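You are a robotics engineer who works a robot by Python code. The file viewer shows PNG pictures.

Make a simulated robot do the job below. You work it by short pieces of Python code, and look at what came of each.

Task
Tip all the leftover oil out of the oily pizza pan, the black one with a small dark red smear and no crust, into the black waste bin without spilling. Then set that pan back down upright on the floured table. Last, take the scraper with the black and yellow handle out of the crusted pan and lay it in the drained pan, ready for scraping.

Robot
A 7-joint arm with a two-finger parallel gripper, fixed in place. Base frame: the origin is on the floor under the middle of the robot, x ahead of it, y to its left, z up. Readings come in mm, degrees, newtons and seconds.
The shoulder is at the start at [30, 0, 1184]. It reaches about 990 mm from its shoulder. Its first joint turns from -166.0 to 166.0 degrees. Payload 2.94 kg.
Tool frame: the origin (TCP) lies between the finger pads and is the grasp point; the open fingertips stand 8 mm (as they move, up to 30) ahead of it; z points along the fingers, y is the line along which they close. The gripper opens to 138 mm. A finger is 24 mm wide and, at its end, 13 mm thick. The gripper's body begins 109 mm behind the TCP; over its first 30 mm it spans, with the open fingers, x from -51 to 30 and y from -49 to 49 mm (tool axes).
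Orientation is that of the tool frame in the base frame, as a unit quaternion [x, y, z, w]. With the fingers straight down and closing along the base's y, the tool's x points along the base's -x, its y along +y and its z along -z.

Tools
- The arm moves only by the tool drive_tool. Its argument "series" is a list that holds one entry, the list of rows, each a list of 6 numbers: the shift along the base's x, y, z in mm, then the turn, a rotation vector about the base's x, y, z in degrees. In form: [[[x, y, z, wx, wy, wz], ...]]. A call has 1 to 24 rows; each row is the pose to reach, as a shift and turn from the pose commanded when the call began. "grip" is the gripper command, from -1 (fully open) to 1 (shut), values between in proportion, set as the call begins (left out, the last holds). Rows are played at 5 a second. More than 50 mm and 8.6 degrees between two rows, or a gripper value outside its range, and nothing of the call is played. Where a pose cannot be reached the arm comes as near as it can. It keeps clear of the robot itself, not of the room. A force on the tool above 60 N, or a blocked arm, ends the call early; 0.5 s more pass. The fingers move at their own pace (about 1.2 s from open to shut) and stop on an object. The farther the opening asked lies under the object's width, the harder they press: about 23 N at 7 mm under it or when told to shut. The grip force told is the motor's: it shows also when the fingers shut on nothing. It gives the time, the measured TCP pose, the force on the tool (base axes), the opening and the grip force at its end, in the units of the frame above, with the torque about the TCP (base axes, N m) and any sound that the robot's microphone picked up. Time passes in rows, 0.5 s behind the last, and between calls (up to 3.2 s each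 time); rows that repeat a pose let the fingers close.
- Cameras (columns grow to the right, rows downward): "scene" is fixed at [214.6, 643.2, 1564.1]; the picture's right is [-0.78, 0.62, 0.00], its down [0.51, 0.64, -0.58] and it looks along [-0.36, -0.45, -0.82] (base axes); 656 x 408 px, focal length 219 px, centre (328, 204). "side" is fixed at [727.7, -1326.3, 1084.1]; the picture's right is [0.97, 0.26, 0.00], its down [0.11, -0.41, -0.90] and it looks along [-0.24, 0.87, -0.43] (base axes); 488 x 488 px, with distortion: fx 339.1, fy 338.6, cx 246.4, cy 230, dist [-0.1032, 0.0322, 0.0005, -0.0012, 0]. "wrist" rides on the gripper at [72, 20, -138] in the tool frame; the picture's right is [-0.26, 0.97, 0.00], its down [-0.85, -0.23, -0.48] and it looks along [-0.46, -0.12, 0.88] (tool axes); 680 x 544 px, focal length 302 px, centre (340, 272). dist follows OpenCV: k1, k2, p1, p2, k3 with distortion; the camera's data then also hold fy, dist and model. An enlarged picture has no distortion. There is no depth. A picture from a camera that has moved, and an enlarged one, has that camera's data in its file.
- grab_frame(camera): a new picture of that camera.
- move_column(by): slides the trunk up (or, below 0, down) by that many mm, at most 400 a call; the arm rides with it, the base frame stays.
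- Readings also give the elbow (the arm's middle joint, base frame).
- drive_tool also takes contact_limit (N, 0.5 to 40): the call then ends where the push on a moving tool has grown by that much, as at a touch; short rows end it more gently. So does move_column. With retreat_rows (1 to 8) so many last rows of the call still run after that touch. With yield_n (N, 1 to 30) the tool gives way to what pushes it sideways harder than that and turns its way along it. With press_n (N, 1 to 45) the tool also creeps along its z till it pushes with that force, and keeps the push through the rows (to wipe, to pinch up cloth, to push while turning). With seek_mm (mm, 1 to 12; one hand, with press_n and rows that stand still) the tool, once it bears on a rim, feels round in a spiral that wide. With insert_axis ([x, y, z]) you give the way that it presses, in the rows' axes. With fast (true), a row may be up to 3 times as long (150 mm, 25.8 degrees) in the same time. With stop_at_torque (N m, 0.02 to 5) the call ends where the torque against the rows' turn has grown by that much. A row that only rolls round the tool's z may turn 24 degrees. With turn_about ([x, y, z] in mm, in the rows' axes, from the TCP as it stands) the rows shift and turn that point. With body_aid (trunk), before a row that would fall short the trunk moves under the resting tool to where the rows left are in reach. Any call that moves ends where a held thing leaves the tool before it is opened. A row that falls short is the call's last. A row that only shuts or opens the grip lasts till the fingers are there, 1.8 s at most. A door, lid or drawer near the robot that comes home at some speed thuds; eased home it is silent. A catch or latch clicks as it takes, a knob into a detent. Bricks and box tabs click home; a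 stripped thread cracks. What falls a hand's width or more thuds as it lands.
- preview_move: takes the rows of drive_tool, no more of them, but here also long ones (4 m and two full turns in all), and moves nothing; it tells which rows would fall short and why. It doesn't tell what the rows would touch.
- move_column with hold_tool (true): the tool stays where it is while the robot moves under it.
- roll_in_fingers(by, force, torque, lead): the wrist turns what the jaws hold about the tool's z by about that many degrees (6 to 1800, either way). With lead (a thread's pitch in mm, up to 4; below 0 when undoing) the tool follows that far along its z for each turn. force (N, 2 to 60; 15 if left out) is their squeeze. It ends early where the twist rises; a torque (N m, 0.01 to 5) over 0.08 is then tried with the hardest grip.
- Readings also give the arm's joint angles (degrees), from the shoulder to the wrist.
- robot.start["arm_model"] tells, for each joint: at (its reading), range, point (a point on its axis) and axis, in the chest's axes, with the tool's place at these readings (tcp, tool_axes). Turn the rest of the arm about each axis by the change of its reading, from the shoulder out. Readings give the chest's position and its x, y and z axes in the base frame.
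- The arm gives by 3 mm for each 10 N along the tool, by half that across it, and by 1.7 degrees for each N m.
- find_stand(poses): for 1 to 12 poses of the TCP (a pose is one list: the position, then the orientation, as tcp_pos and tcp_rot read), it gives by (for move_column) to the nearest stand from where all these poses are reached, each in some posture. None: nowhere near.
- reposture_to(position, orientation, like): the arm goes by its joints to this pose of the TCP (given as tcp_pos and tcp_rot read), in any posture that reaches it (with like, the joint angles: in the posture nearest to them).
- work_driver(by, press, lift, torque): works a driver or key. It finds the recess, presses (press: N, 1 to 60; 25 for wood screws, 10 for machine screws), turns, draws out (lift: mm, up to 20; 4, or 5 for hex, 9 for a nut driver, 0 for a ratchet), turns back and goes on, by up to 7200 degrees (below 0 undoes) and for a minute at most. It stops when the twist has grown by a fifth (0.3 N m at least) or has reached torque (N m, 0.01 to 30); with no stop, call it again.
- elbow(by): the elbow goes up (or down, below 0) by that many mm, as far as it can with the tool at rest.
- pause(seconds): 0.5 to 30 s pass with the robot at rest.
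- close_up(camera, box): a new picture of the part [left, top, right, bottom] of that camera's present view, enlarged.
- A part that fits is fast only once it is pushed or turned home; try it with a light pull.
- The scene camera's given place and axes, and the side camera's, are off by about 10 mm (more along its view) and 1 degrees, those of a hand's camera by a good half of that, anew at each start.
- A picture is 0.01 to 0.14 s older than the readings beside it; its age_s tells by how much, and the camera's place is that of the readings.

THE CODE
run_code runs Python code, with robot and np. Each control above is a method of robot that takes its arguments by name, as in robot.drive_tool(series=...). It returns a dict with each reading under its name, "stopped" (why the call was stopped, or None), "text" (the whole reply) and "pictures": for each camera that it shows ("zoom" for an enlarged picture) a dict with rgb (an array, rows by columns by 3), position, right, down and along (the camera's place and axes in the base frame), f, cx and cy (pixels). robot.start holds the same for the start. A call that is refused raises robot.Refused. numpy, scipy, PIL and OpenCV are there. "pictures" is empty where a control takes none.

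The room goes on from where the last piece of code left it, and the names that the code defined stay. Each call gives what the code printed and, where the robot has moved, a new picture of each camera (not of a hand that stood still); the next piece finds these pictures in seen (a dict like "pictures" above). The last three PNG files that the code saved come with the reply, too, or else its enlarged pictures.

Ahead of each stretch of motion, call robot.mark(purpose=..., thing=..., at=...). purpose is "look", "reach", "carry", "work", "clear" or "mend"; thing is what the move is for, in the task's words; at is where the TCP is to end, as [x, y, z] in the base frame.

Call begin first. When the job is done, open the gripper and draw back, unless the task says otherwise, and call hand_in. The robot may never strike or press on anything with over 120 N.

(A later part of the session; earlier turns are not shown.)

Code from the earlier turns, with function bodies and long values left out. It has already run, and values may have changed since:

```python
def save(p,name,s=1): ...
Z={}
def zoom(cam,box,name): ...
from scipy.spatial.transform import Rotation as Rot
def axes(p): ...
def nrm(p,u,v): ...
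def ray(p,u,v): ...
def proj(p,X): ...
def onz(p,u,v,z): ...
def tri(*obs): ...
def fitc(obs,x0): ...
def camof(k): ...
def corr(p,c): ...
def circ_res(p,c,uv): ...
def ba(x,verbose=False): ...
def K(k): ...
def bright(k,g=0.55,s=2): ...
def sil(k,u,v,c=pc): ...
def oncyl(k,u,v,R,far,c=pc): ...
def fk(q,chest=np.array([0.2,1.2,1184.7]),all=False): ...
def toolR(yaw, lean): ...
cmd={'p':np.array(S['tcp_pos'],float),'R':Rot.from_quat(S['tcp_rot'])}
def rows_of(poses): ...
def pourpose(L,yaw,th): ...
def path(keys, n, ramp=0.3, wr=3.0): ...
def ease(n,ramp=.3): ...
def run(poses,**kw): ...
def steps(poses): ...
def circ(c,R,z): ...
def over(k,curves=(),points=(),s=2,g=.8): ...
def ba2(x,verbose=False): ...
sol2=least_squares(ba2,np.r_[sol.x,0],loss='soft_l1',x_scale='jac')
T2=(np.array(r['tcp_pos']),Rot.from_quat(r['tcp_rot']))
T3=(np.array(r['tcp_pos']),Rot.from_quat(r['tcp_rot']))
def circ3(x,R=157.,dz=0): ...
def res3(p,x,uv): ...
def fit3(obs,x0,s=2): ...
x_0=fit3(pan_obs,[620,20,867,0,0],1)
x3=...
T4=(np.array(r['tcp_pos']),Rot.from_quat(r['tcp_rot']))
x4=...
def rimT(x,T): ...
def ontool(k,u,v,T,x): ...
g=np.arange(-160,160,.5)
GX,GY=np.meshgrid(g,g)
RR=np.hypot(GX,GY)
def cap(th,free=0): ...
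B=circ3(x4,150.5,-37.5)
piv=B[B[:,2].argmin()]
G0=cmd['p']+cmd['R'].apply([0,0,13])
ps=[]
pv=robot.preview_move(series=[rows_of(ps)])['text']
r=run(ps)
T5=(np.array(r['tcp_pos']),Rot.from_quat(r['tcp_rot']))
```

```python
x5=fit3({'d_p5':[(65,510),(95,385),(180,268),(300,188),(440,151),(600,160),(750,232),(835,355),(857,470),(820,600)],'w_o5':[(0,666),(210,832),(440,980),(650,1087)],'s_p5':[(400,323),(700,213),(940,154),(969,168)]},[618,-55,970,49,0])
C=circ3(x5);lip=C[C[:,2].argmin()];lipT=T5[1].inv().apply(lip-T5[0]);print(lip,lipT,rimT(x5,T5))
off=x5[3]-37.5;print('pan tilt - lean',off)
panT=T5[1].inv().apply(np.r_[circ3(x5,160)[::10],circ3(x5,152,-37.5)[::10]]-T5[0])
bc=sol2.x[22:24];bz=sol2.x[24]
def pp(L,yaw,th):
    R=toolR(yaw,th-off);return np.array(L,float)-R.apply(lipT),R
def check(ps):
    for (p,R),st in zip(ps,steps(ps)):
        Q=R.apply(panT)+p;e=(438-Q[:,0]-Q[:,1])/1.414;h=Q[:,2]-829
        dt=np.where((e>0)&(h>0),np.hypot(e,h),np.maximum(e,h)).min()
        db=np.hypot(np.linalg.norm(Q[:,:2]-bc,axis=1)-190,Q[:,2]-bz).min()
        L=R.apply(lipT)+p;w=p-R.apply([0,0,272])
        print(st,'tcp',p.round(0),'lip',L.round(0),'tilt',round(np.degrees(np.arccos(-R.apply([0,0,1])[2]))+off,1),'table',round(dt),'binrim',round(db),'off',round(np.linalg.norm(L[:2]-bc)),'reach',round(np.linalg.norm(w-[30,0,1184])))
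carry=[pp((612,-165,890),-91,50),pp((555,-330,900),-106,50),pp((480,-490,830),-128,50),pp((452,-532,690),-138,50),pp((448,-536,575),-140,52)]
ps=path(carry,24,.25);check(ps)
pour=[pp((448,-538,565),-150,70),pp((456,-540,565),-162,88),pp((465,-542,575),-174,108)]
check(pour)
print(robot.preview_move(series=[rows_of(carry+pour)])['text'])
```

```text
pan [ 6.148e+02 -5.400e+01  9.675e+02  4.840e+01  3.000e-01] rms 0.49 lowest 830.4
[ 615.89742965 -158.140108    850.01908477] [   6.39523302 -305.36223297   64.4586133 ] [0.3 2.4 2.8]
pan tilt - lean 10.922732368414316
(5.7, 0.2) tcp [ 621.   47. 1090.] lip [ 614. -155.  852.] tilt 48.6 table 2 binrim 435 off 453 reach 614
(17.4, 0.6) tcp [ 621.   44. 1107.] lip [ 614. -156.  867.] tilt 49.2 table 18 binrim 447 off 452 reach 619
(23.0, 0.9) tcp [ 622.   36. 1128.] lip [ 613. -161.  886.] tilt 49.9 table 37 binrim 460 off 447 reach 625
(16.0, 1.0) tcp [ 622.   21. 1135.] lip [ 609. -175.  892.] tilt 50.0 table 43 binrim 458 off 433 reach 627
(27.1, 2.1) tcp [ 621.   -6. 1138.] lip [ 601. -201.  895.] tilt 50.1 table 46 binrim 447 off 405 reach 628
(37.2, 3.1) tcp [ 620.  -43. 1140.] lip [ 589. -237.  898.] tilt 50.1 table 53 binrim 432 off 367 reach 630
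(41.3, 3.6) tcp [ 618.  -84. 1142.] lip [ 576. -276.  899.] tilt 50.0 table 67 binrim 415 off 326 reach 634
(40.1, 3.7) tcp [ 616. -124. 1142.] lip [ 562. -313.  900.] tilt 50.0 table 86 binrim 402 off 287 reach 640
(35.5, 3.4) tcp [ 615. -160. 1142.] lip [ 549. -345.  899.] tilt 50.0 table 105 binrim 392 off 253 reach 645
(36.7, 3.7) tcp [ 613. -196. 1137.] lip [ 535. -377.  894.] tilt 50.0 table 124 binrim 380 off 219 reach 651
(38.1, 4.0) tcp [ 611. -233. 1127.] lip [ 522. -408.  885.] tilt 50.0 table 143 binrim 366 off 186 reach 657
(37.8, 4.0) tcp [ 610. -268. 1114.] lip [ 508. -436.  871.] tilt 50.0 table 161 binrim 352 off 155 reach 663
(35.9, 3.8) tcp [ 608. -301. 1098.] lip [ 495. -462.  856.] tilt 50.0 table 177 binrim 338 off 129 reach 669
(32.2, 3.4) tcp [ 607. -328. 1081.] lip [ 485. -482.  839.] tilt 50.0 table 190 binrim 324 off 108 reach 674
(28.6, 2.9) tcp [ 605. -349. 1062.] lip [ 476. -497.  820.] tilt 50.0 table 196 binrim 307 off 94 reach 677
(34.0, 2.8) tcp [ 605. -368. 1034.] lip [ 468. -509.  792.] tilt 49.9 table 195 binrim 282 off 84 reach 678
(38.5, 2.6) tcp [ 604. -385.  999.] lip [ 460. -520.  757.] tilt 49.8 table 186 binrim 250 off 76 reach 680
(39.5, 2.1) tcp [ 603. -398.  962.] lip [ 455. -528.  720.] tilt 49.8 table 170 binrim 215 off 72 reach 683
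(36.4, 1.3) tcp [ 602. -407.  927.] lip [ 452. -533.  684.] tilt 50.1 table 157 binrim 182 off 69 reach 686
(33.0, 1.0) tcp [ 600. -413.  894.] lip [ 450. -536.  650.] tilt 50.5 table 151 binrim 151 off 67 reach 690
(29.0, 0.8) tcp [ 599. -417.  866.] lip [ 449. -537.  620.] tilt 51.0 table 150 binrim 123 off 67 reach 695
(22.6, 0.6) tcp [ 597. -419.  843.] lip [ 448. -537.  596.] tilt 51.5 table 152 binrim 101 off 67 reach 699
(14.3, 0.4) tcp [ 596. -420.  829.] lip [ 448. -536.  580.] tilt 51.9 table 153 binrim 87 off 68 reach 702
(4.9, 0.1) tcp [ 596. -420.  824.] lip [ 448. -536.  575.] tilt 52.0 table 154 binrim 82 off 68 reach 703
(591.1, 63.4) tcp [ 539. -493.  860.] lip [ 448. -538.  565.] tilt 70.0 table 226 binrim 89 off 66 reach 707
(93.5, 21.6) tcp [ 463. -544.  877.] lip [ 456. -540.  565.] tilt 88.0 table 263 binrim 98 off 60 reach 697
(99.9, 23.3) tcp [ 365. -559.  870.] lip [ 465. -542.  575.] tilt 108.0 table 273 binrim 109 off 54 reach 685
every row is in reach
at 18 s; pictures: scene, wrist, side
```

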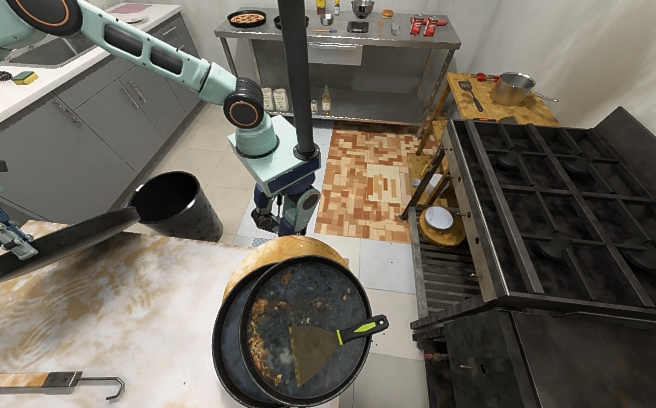

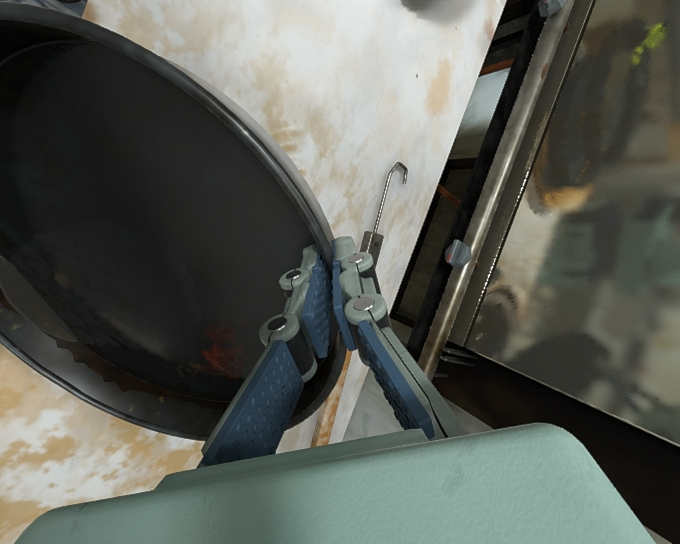

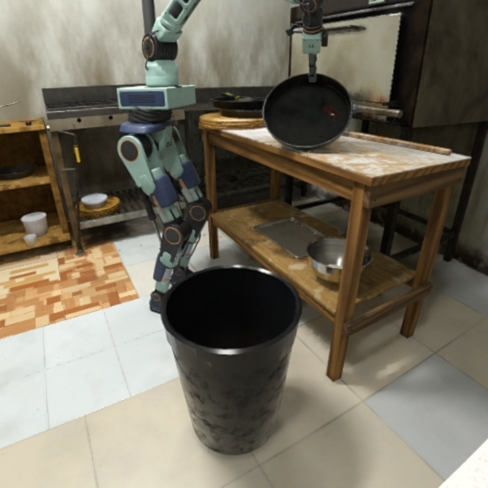

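```python
k1=pp((613,-160,885),-90,53)
robot.mark(purpose='carry',thing='oily pizza pan',at=k1[0].round(0).tolist())
r=run(path([k1],6,.45))
if r['gripper_width']<6.5 and r['gripper_width']>3 and not r['stopped']:
    carry=[pp((555,-330,890),-106,53),pp((480,-485,825),-128,53),pp((452,-528,695),-138,53),pp((446,-533,595),-141,54)]
    ps=path(carry,24,.25);pv=robot.preview_move(series=[rows_of(ps)])['text'];print(pv)
    assert 'every row' in pv
    robot.mark(purpose='carry',thing='oily pizza pan',at=ps[-1][0].round(0).tolist())
    r=run(ps)
```

```text
t: 19.8
tcp_pos: [620.5, 22.8, 1138.4]
tcp_rot: [-0.001, 0.934, 0.359, 0.0]
ft_force: [0.0, 0.5, -5.9]
wrist_torque: [0.44, -0.05, 0.0]
gripper_width: 4.5
grasp_force: 21.4
joint angles: [31.6, 45.9, 30.4, 66.6, 20.6, 79.1, -13.5]
elbow: [276.9, -133.8, 1411.4]
joints allow a turn about the tool's z of: [200.0, -200.0]
trunk travel left (down, up): [-405.0, 49.0]
chest position: [0.2, 0.4, 1183.5]
chest axes: [[1.0, 0.0, -0.0005], [0.0, 1.0, 0.0002], [0.0005, -0.0002, 1.0]]
err [ 1.1 -0.7  0.9] [-0.03 -0.04  0.11]
every row is in reach
t: 25.8
tcp_pos: [588.9, -427.7, 851.8]
tcp_rot: [0.402, 0.84, 0.329, 0.159]
ft_force: [-0.2, 0.0, -5.8]
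wrist_torque: [0.28, -0.33, -0.03]
gripper_width: 4.5
grasp_force: 21.6
joint angles: [58.0, 83.5, 17.1, 37.1, 28.5, 66.0, -17.4]
elbow: [227.2, -300.5, 1190.1]
joints allow a turn about the tool's z of: [190.0, -160.0]
trunk travel left (down, up): [-405.0, 49.0]
chest position: [0.2, 0.1, 1183.5]
chest axes: [[1.0, 0.0, -0.0005], [0.0, 1.0, 0.0004], [0.0005, -0.0004, 1.0]]
err [-0.3 -2.4  1.2] [-0.26  0.08 -0.21]
at 26 s; pictures: scene, wrist, side
```

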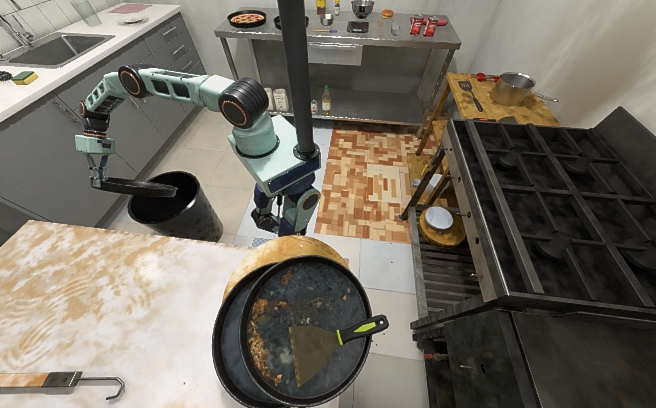

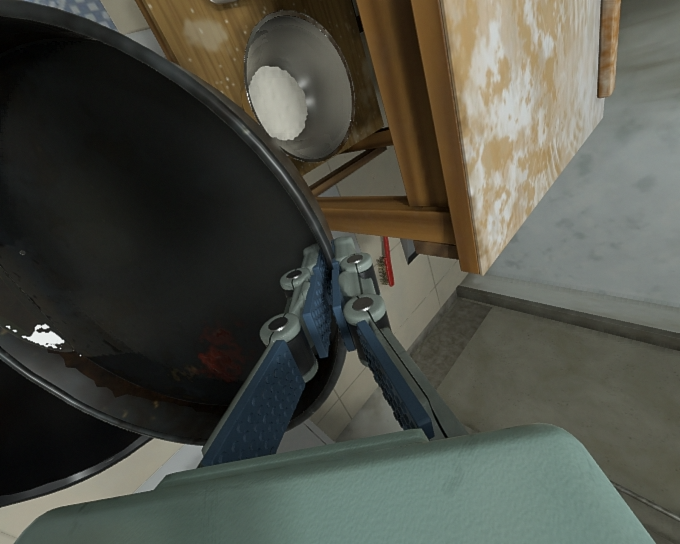

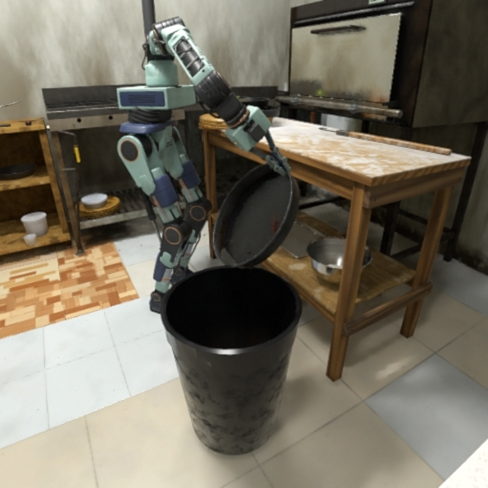

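```python
T6=(np.array(r['tcp_pos']),Rot.from_quat(r['tcp_rot']))
zoom('side',[140,150,340,370],'d_p6');zoom('scene',[80,150,220,240],'s_p6');zoom('wrist',[0,220,200,420],'w_o6')
L=T6[1].apply(lipT)+T6[0];Q=T6[1].apply(panT)+T6[0]
for k in('d_p6','s_p6'):over(k,[circ(bc,197,bz)],list(Q[:73])+[[L[0],L[1],z] for z in np.linspace(L[2],bz,5)],g=.6)
over('w_o6',g=.55)
pour=[pp((447,-534,588),-152,71),pp((458,-542,578),-165,89),pp((470,-548,575),-177,108)]
ps=path(pour,22,.25);check(ps);print(robot.preview_move(series=[rows_of(ps)])['text'])
```

```text
d_p6 {'position': [727.7, -1326.3, 1084.1], 'right': [0.9655, 0.2604, 0.0], 'down': [0.1108, -0.4109, -0.9049], 'along': [-0.2357, 0.8737, -0.4256], 'f': 734.9, 'cx': 257.9, 'cy': 176.2, 'age_s': 0.077, 'rgb': (488, 488, 3)}
s_p6 {'position': [214.6, 643.2, 1564.1], 'right': [-0.7825, 0.6227, 0.0], 'down': [0.5089, 0.6395, -0.5763], 'along': [-0.3589, -0.4509, -0.8172], 'f': 991.7, 'cx': 1134.9, 'cy': 244.8, 'age_s': 0.062, 'rgb': (408, 656, 3)}
w_o6 {'position': [483.3, -418.7, 966.5], 'right': [0.7149, 0.2376, 0.6577], 'down': [0.1459, -0.9705, 0.192], 'along': [0.6839, -0.0413, -0.7284], 'f': 821.2, 'cx': 924.8, 'cy': 141.4, 'age_s': 0.039, 'rgb': (544, 680, 3)}
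(2.4, 0.5) tcp [ 588. -427.  852.] lip [ 446. -533.  595.] tilt 54.4 table 162 binrim 101 off 72 reach 696
(7.1, 1.4) tcp [ 585. -433.  855.] lip [ 446. -533.  595.] tilt 55.6 table 168 binrim 102 off 72 reach 696
(11.1, 2.2) tcp [ 580. -441.  860.] lip [ 445. -533.  594.] tilt 57.5 table 175 binrim 103 off 72 reach 696
(14.1, 2.9) tcp [ 573. -451.  867.] lip [ 445. -533.  594.] tilt 59.9 table 185 binrim 105 off 72 reach 696
(15.7, 3.3) tcp [ 564. -463.  873.] lip [ 445. -533.  593.] tilt 62.7 table 197 binrim 106 off 72 reach 696
(15.9, 3.4) tcp [ 554. -474.  879.] lip [ 445. -533.  592.] tilt 65.6 table 207 binrim 108 off 72 reach 695
(15.3, 3.4) tcp [ 544. -485.  883.] lip [ 446. -534.  590.] tilt 68.4 table 217 binrim 108 off 71 reach 694
(14.9, 3.5) tcp [ 534. -495.  885.] lip [ 447. -534.  588.] tilt 71.3 table 226 binrim 108 off 70 reach 693
(15.4, 3.6) tcp [ 523. -506.  886.] lip [ 448. -535.  585.] tilt 74.2 table 235 binrim 109 off 68 reach 693
(16.2, 3.7) tcp [ 511. -517.  888.] lip [ 450. -537.  582.] tilt 77.2 table 243 binrim 110 off 66 reach 692
(16.3, 3.7) tcp [ 499. -527.  889.] lip [ 452. -539.  580.] tilt 80.2 table 249 binrim 110 off 63 reach 691
(16.0, 3.8) tcp [ 486. -537.  889.] lip [ 454. -541.  579.] tilt 83.2 table 254 binrim 110 off 61 reach 689
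(15.2, 3.7) tcp [ 472. -544.  890.] lip [ 456. -542.  578.] tilt 86.2 table 258 binrim 111 off 59 reach 687
(14.3, 3.7) tcp [ 459. -548.  890.] lip [ 458. -542.  578.] tilt 89.2 table 260 binrim 111 off 57 reach 683
(14.2, 3.6) tcp [ 445. -551.  889.] lip [ 461. -541.  578.] tilt 92.3 table 260 binrim 111 off 56 reach 679
(14.7, 3.7) tcp [ 430. -554.  887.] lip [ 463. -542.  577.] tilt 95.3 table 261 binrim 111 off 55 reach 676
(15.2, 3.7) tcp [ 416. -556.  884.] lip [ 465. -542.  576.] tilt 98.4 table 262 binrim 111 off 53 reach 674
(15.1, 3.5) tcp [ 401. -558.  880.] lip [ 467. -544.  575.] tilt 101.4 table 264 binrim 111 off 51 reach 673
(13.6, 3.1) tcp [ 388. -559.  876.] lip [ 468. -545.  575.] tilt 104.1 table 265 binrim 112 off 50 reach 673
(10.9, 2.5) tcp [ 378. -560.  873.] lip [ 469. -547.  575.] tilt 106.2 table 266 binrim 112 off 48 reach 674
(7.0, 1.6) tcp [ 371. -560.  871.] lip [ 470. -548.  575.] tilt 107.5 table 267 binrim 113 off 47 reach 674
(2.4, 0.5) tcp [ 369. -560.  870.] lip [ 470. -548.  575.] tilt 108.0 table 268 binrim 113 off 46 reach 674
every row is in reach
at 26 s; pictures: scene, wrist, side, d_p6.png, s_p6.png, w_o6.png
```

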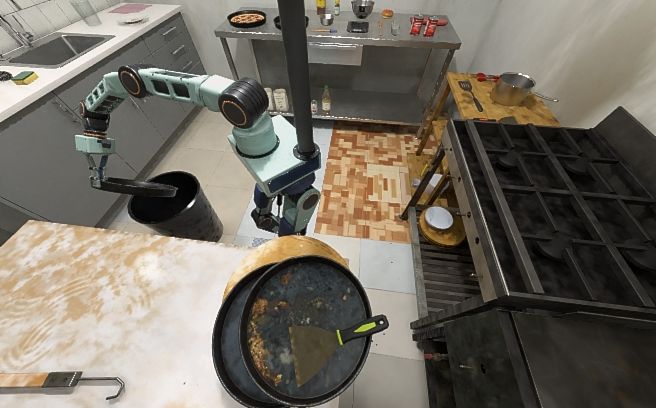

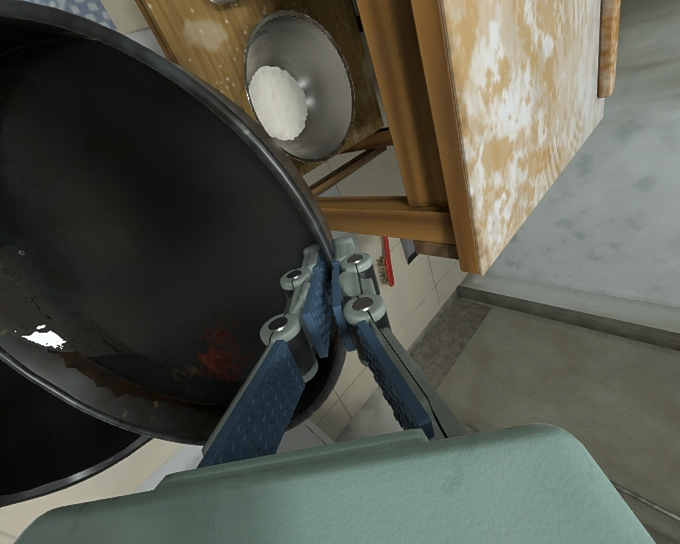

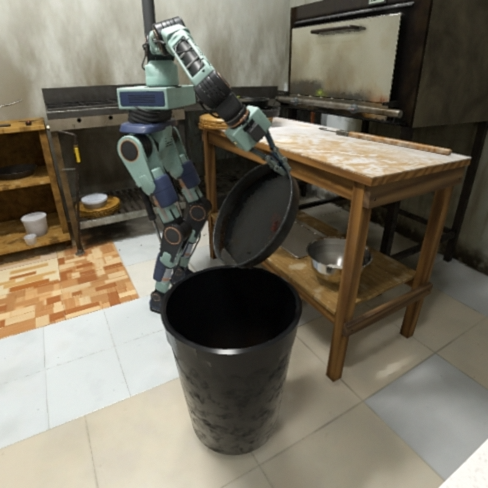

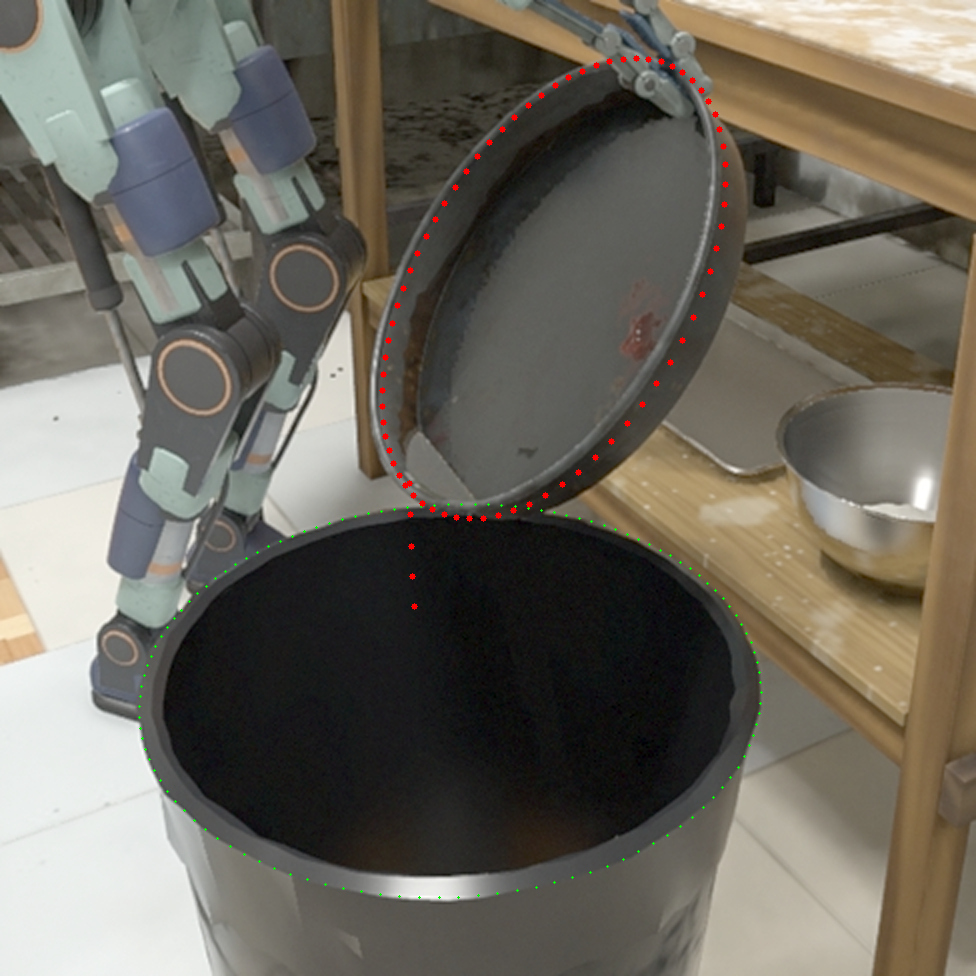

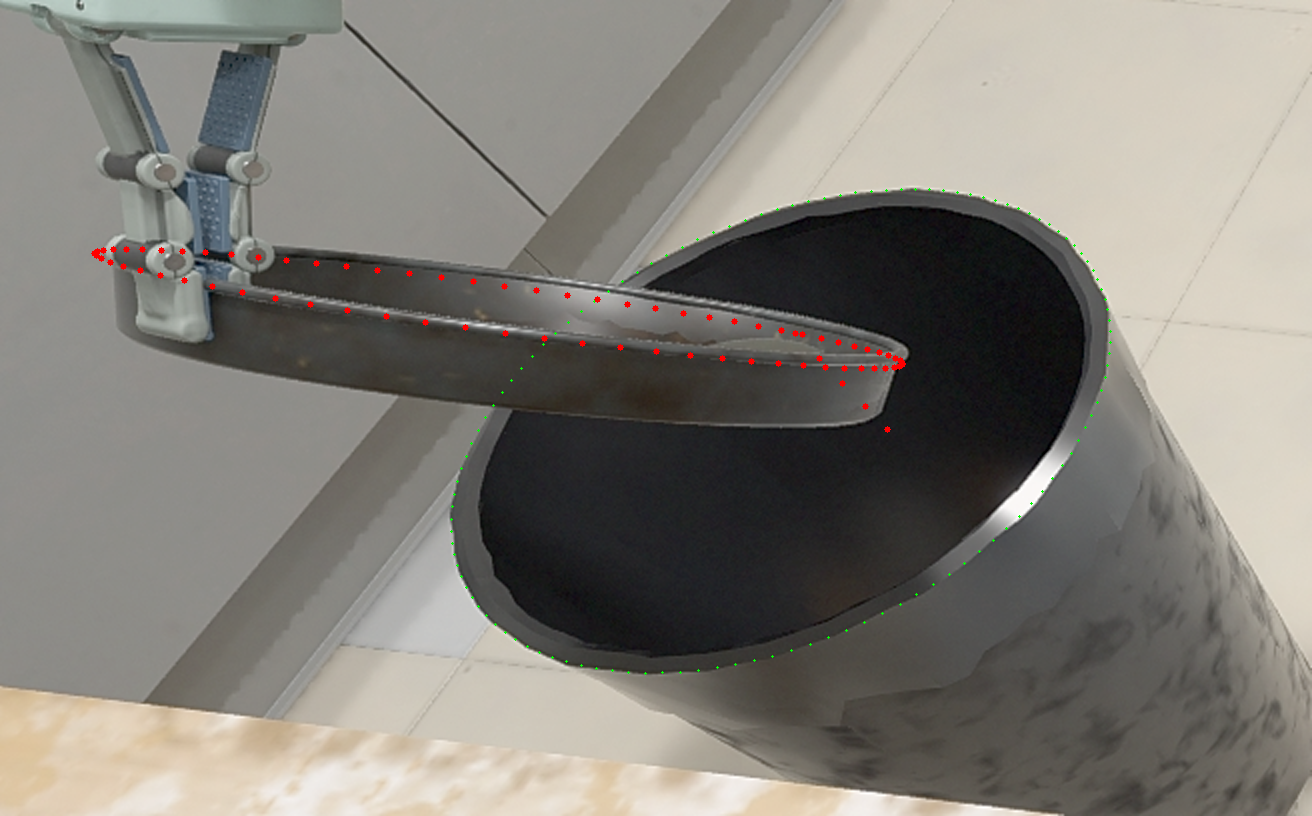

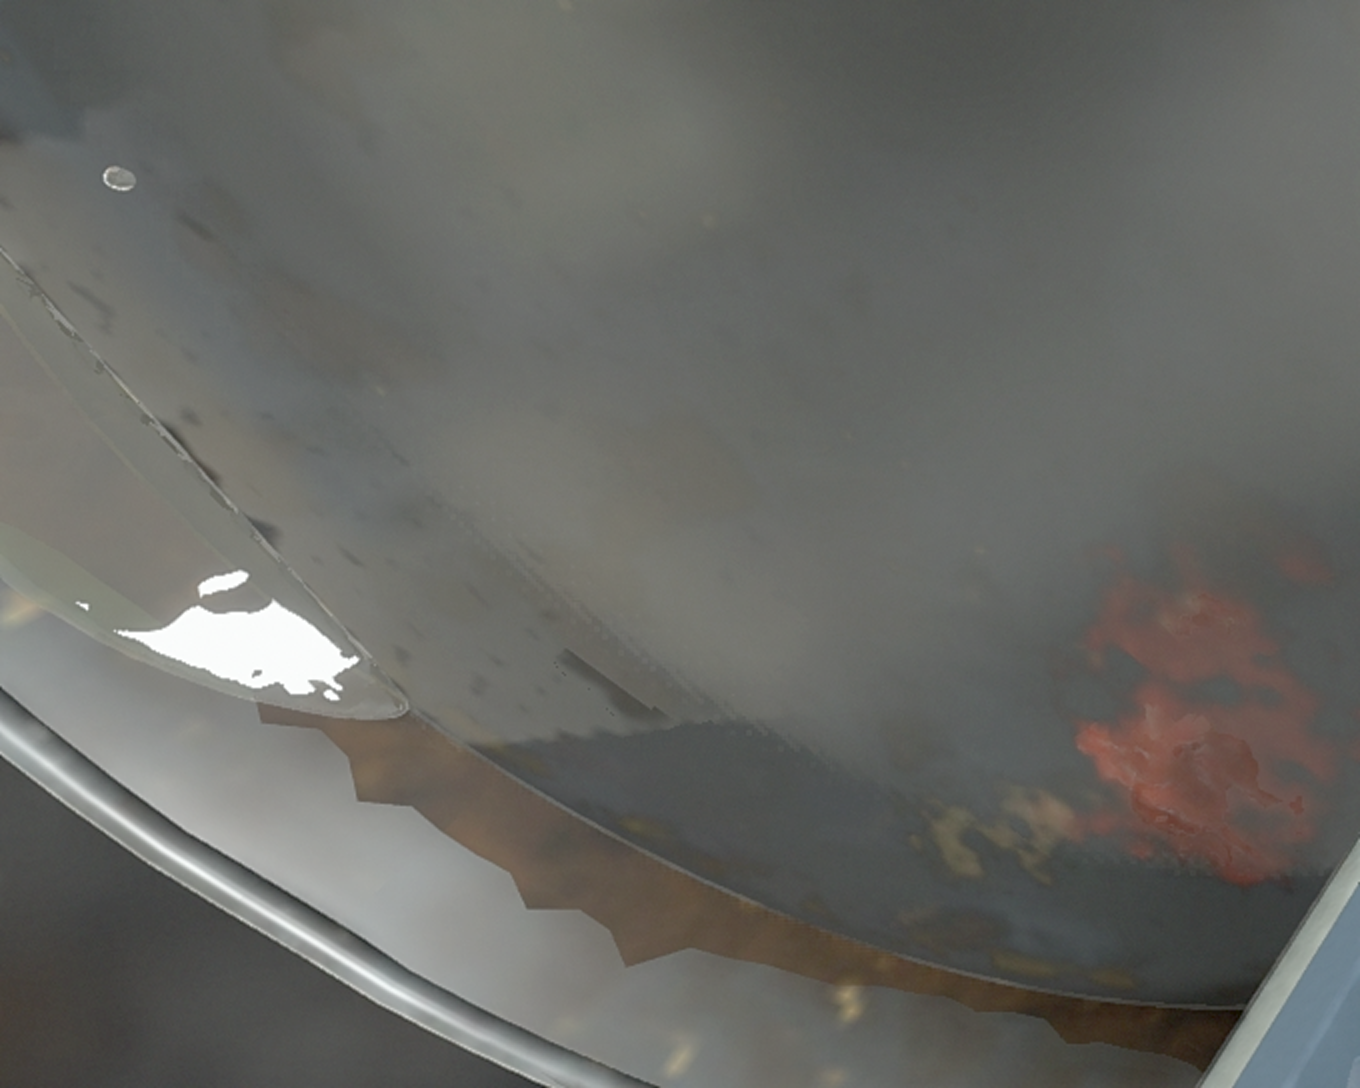

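```python
pour=[pp((450,-533,586),-152,71),pp((463,-542,570),-165,89),pp((478,-550,558),-177,110)]
ps=path(pour,22,.25);pv=robot.preview_move(series=[rows_of(ps)])['text'];print(pv);assert 'every row' in pv
robot.mark(purpose='work',thing='oil from the oily pizza pan into the black waste bin',at=ps[-1][0].round(0).tolist())
r=run(ps)
r=robot.pause(seconds=3);print(r['text'])
zoom('side',[170,160,310,320],'d_p7');zoom('wrist',[0,220,200,420],'w_o7');zoom('scene',[110,130,210,220],'s_p7')
for k in('d_p7','w_o7','s_p7'):over(k,g=.55)
```

```text
every row is in reach
t: 31.7
tcp_pos: [366.7, -563.4, 850.3]
tcp_rot: [0.45, 0.471, 0.55, 0.523]
ft_force: [-0.5, -0.7, -6.1]
wrist_torque: [-0.05, 0.45, 0.02]
gripper_width: 3.9
grasp_force: 21.1
joint angles: [98.4, 108.2, 40.2, 40.5, 54.0, 79.0, -49.4]
elbow: [2.4, -331.6, 1046.8]
joints allow a turn about the tool's z of: [220.0, -130.0]
trunk travel left (down, up): [-405.0, 49.0]
chest position: [0.0, 0.1, 1183.5]
chest axes: [[1.0, 0.0, -0.0003], [0.0, 1.0, 0.0005], [0.0003, -0.0005, 1.0]]
err [ 0.  -1.2  0.9] [ 0.12  0.36 -0.23]
t: 35.0
tcp_pos: [367.2, -563.4, 850.4]
tcp_rot: [0.45, 0.471, 0.55, 0.523]
ft_force: [-0.5, 0.1, -6.3]
mean force: [0.02, 0.01, -6.3]
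wrist_torque: [-0.03, 0.43, 0.02]
gripper_width: 3.9
grasp_force: 21.5
joint angles: [98.3, 108.2, 40.2, 40.4, 54.0, 79.0, -49.4]
elbow: [2.4, -331.6, 1046.8]
trunk travel left (down, up): [-405.0, 49.0]
chest position: [0.1, -0.0, 1183.5]
chest axes: [[1.0, 0.0, -0.0005], [0.0, 1.0, 0.0006], [0.0005, -0.0006, 1.0]]
d_p7 {'position': [727.7, -1326.3, 1084.1], 'right': [0.9655, 0.2604, 0.0], 'down': [0.1108, -0.4109, -0.9049], 'along': [-0.2357, 0.8737, -0.4256], 'f': 1022.1, 'cx': 263.3, 'cy': 213.1, 'age_s': 0.088, 'rgb': (488, 488, 3)}
w_o7 {'position': [225.6, -495.5, 849.8], 'right': [-0.1325, -0.2703, 0.9536], 'down': [-0.3936, -0.8686, -0.3009], 'along': [0.9097, -0.4152, 0.0086], 'f': 821.2, 'cx': 924.8, 'cy': 141.4, 'age_s': 0.05, 'rgb': (544, 680, 3)}
s_p7 {'position': [214.6, 643.2, 1564.1], 'right': [-0.7825, 0.6227, 0.0], 'down': [0.5089, 0.6395, -0.5763], 'along': [-0.3589, -0.4509, -0.8172], 'f': 991.7, 'cx': 1089.6, 'cy': 335.5, 'age_s': 0.072, 'rgb': (408, 656, 3)}
at 35 s; pictures: scene, wrist, side, d_p7.png, w_o7.png, s_p7.png
```

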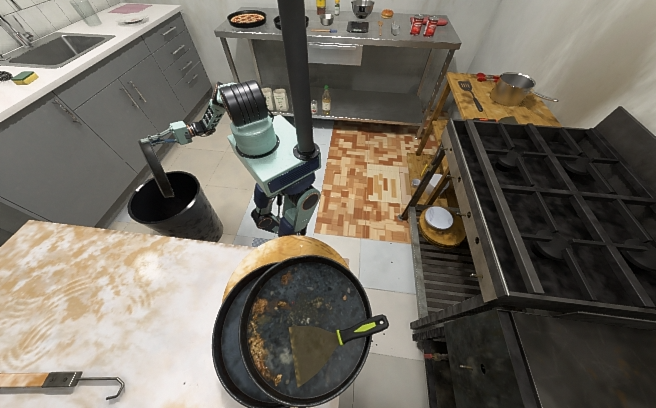

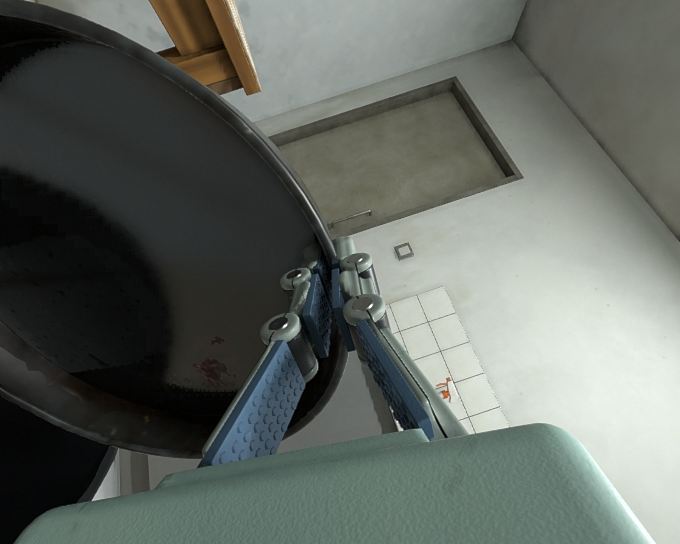

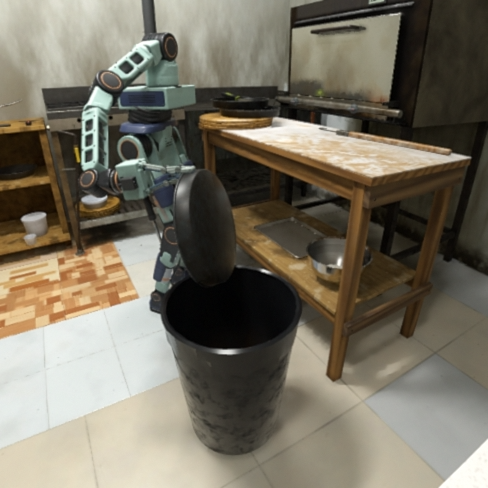

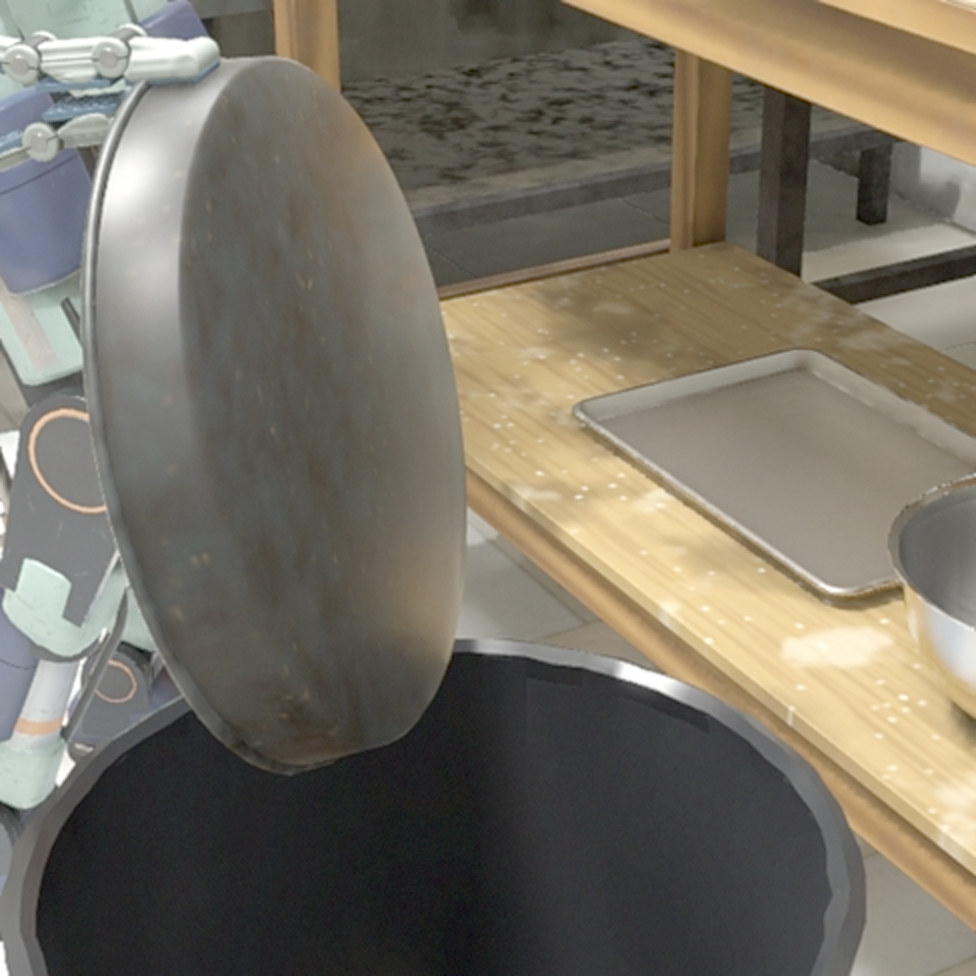

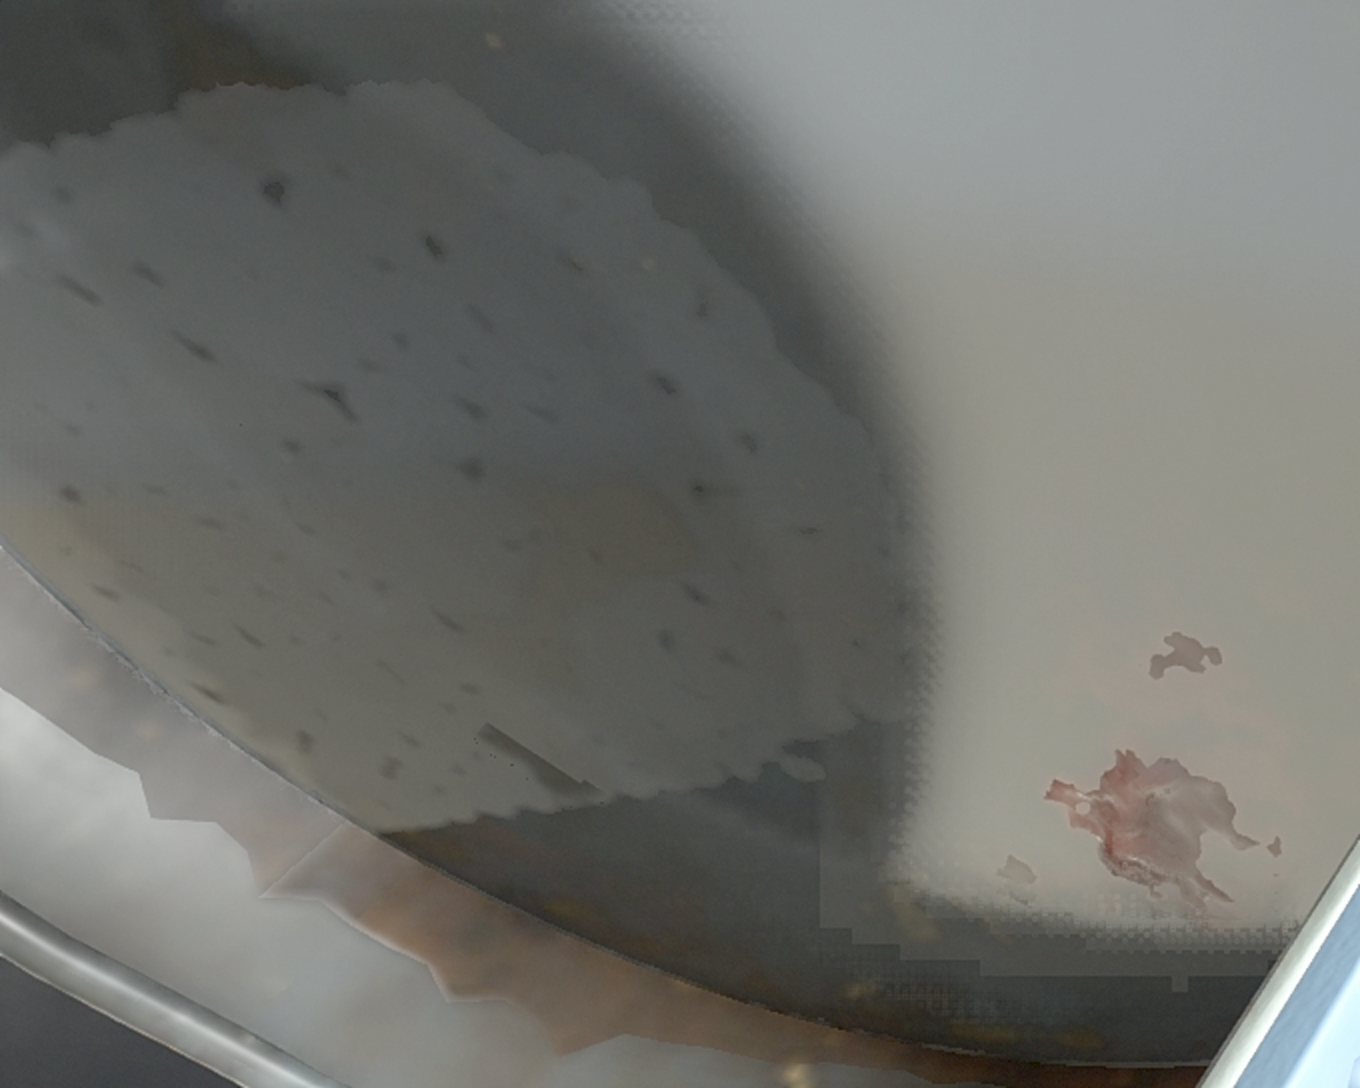

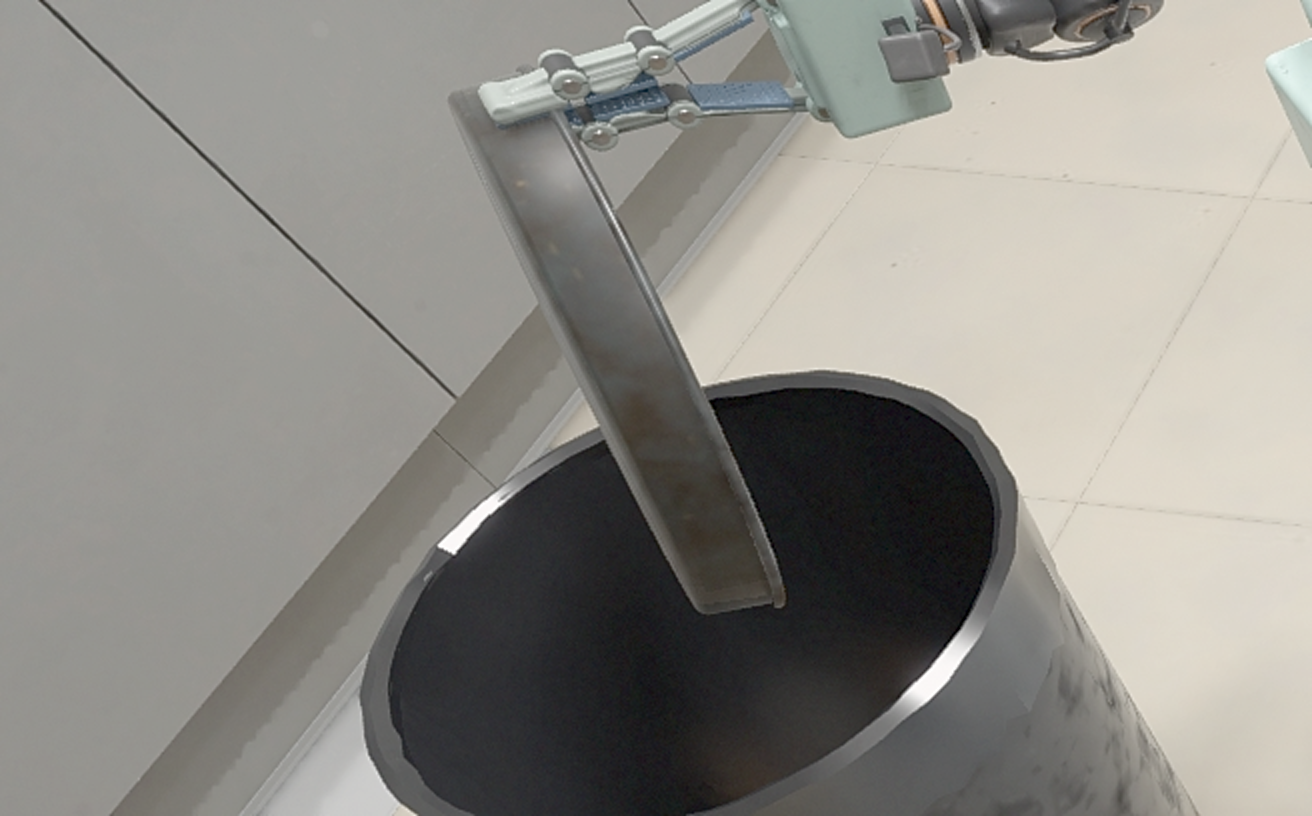

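```python
zoom('side',[190,260,250,320],'d_l7');over('d_l7',g=.5)
r=robot.pause(seconds=5);print(r['text'])
zoom('side',[190,260,250,320],'d_l8');zoom('wrist',[0,260,160,420],'w_o8')
for k in('d_l8','w_o8'):over(k,g=.5)
```

```text
d_l7 {'position': [727.7, -1326.3, 1084.1], 'right': [0.9655, 0.2604, 0.0], 'down': [0.1108, -0.4109, -0.9049], 'along': [-0.2357, 0.8737, -0.4256], 'f': 2715.6, 'cx': 457.2, 'cy': -240.7, 'age_s': 0.088, 'rgb': (488, 488, 3)}
t: 40.2
tcp_pos: [367.2, -563.4, 850.4]
tcp_rot: [0.45, 0.471, 0.55, 0.523]
ft_force: [1.5, 0.3, -6.6]
mean force: [0.01, 0.08, -6.2]
wrist_torque: [-0.05, 0.42, 0.0]
gripper_width: 3.9
grasp_force: 21.1
joint angles: [98.3, 108.2, 40.2, 40.4, 54.0, 79.0, -49.4]
elbow: [2.4, -331.6, 1046.8]
trunk travel left (down, up): [-405.0, 49.0]
chest position: [0.1, -0.0, 1183.5]
chest axes: [[1.0, 0.0, -0.0004], [0.0, 1.0, 0.0006], [0.0004, -0.0006, 1.0]]
d_l8 {'position': [727.7, -1326.3, 1084.1], 'right': [0.9655, 0.2604, 0.0], 'down': [0.1108, -0.4109, -0.9049], 'along': [-0.2357, 0.8737, -0.4256], 'f': 2715.6, 'cx': 457.2, 'cy': -240.7, 'age_s': 0.071, 'rgb': (488, 488, 3)}
w_o8 {'position': [225.6, -495.5, 849.9], 'right': [-0.1324, -0.2703, 0.9536], 'down': [-0.3936, -0.8686, -0.3009], 'along': [0.9097, -0.4152, 0.0085], 'f': 1026.6, 'cx': 1156.0, 'cy': 40.8, 'age_s': 0.033, 'rgb': (544, 680, 3)}
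at 40 s; pictures: scene, wrist, side, d_l7.png, d_l8.png, w_o8.png
```

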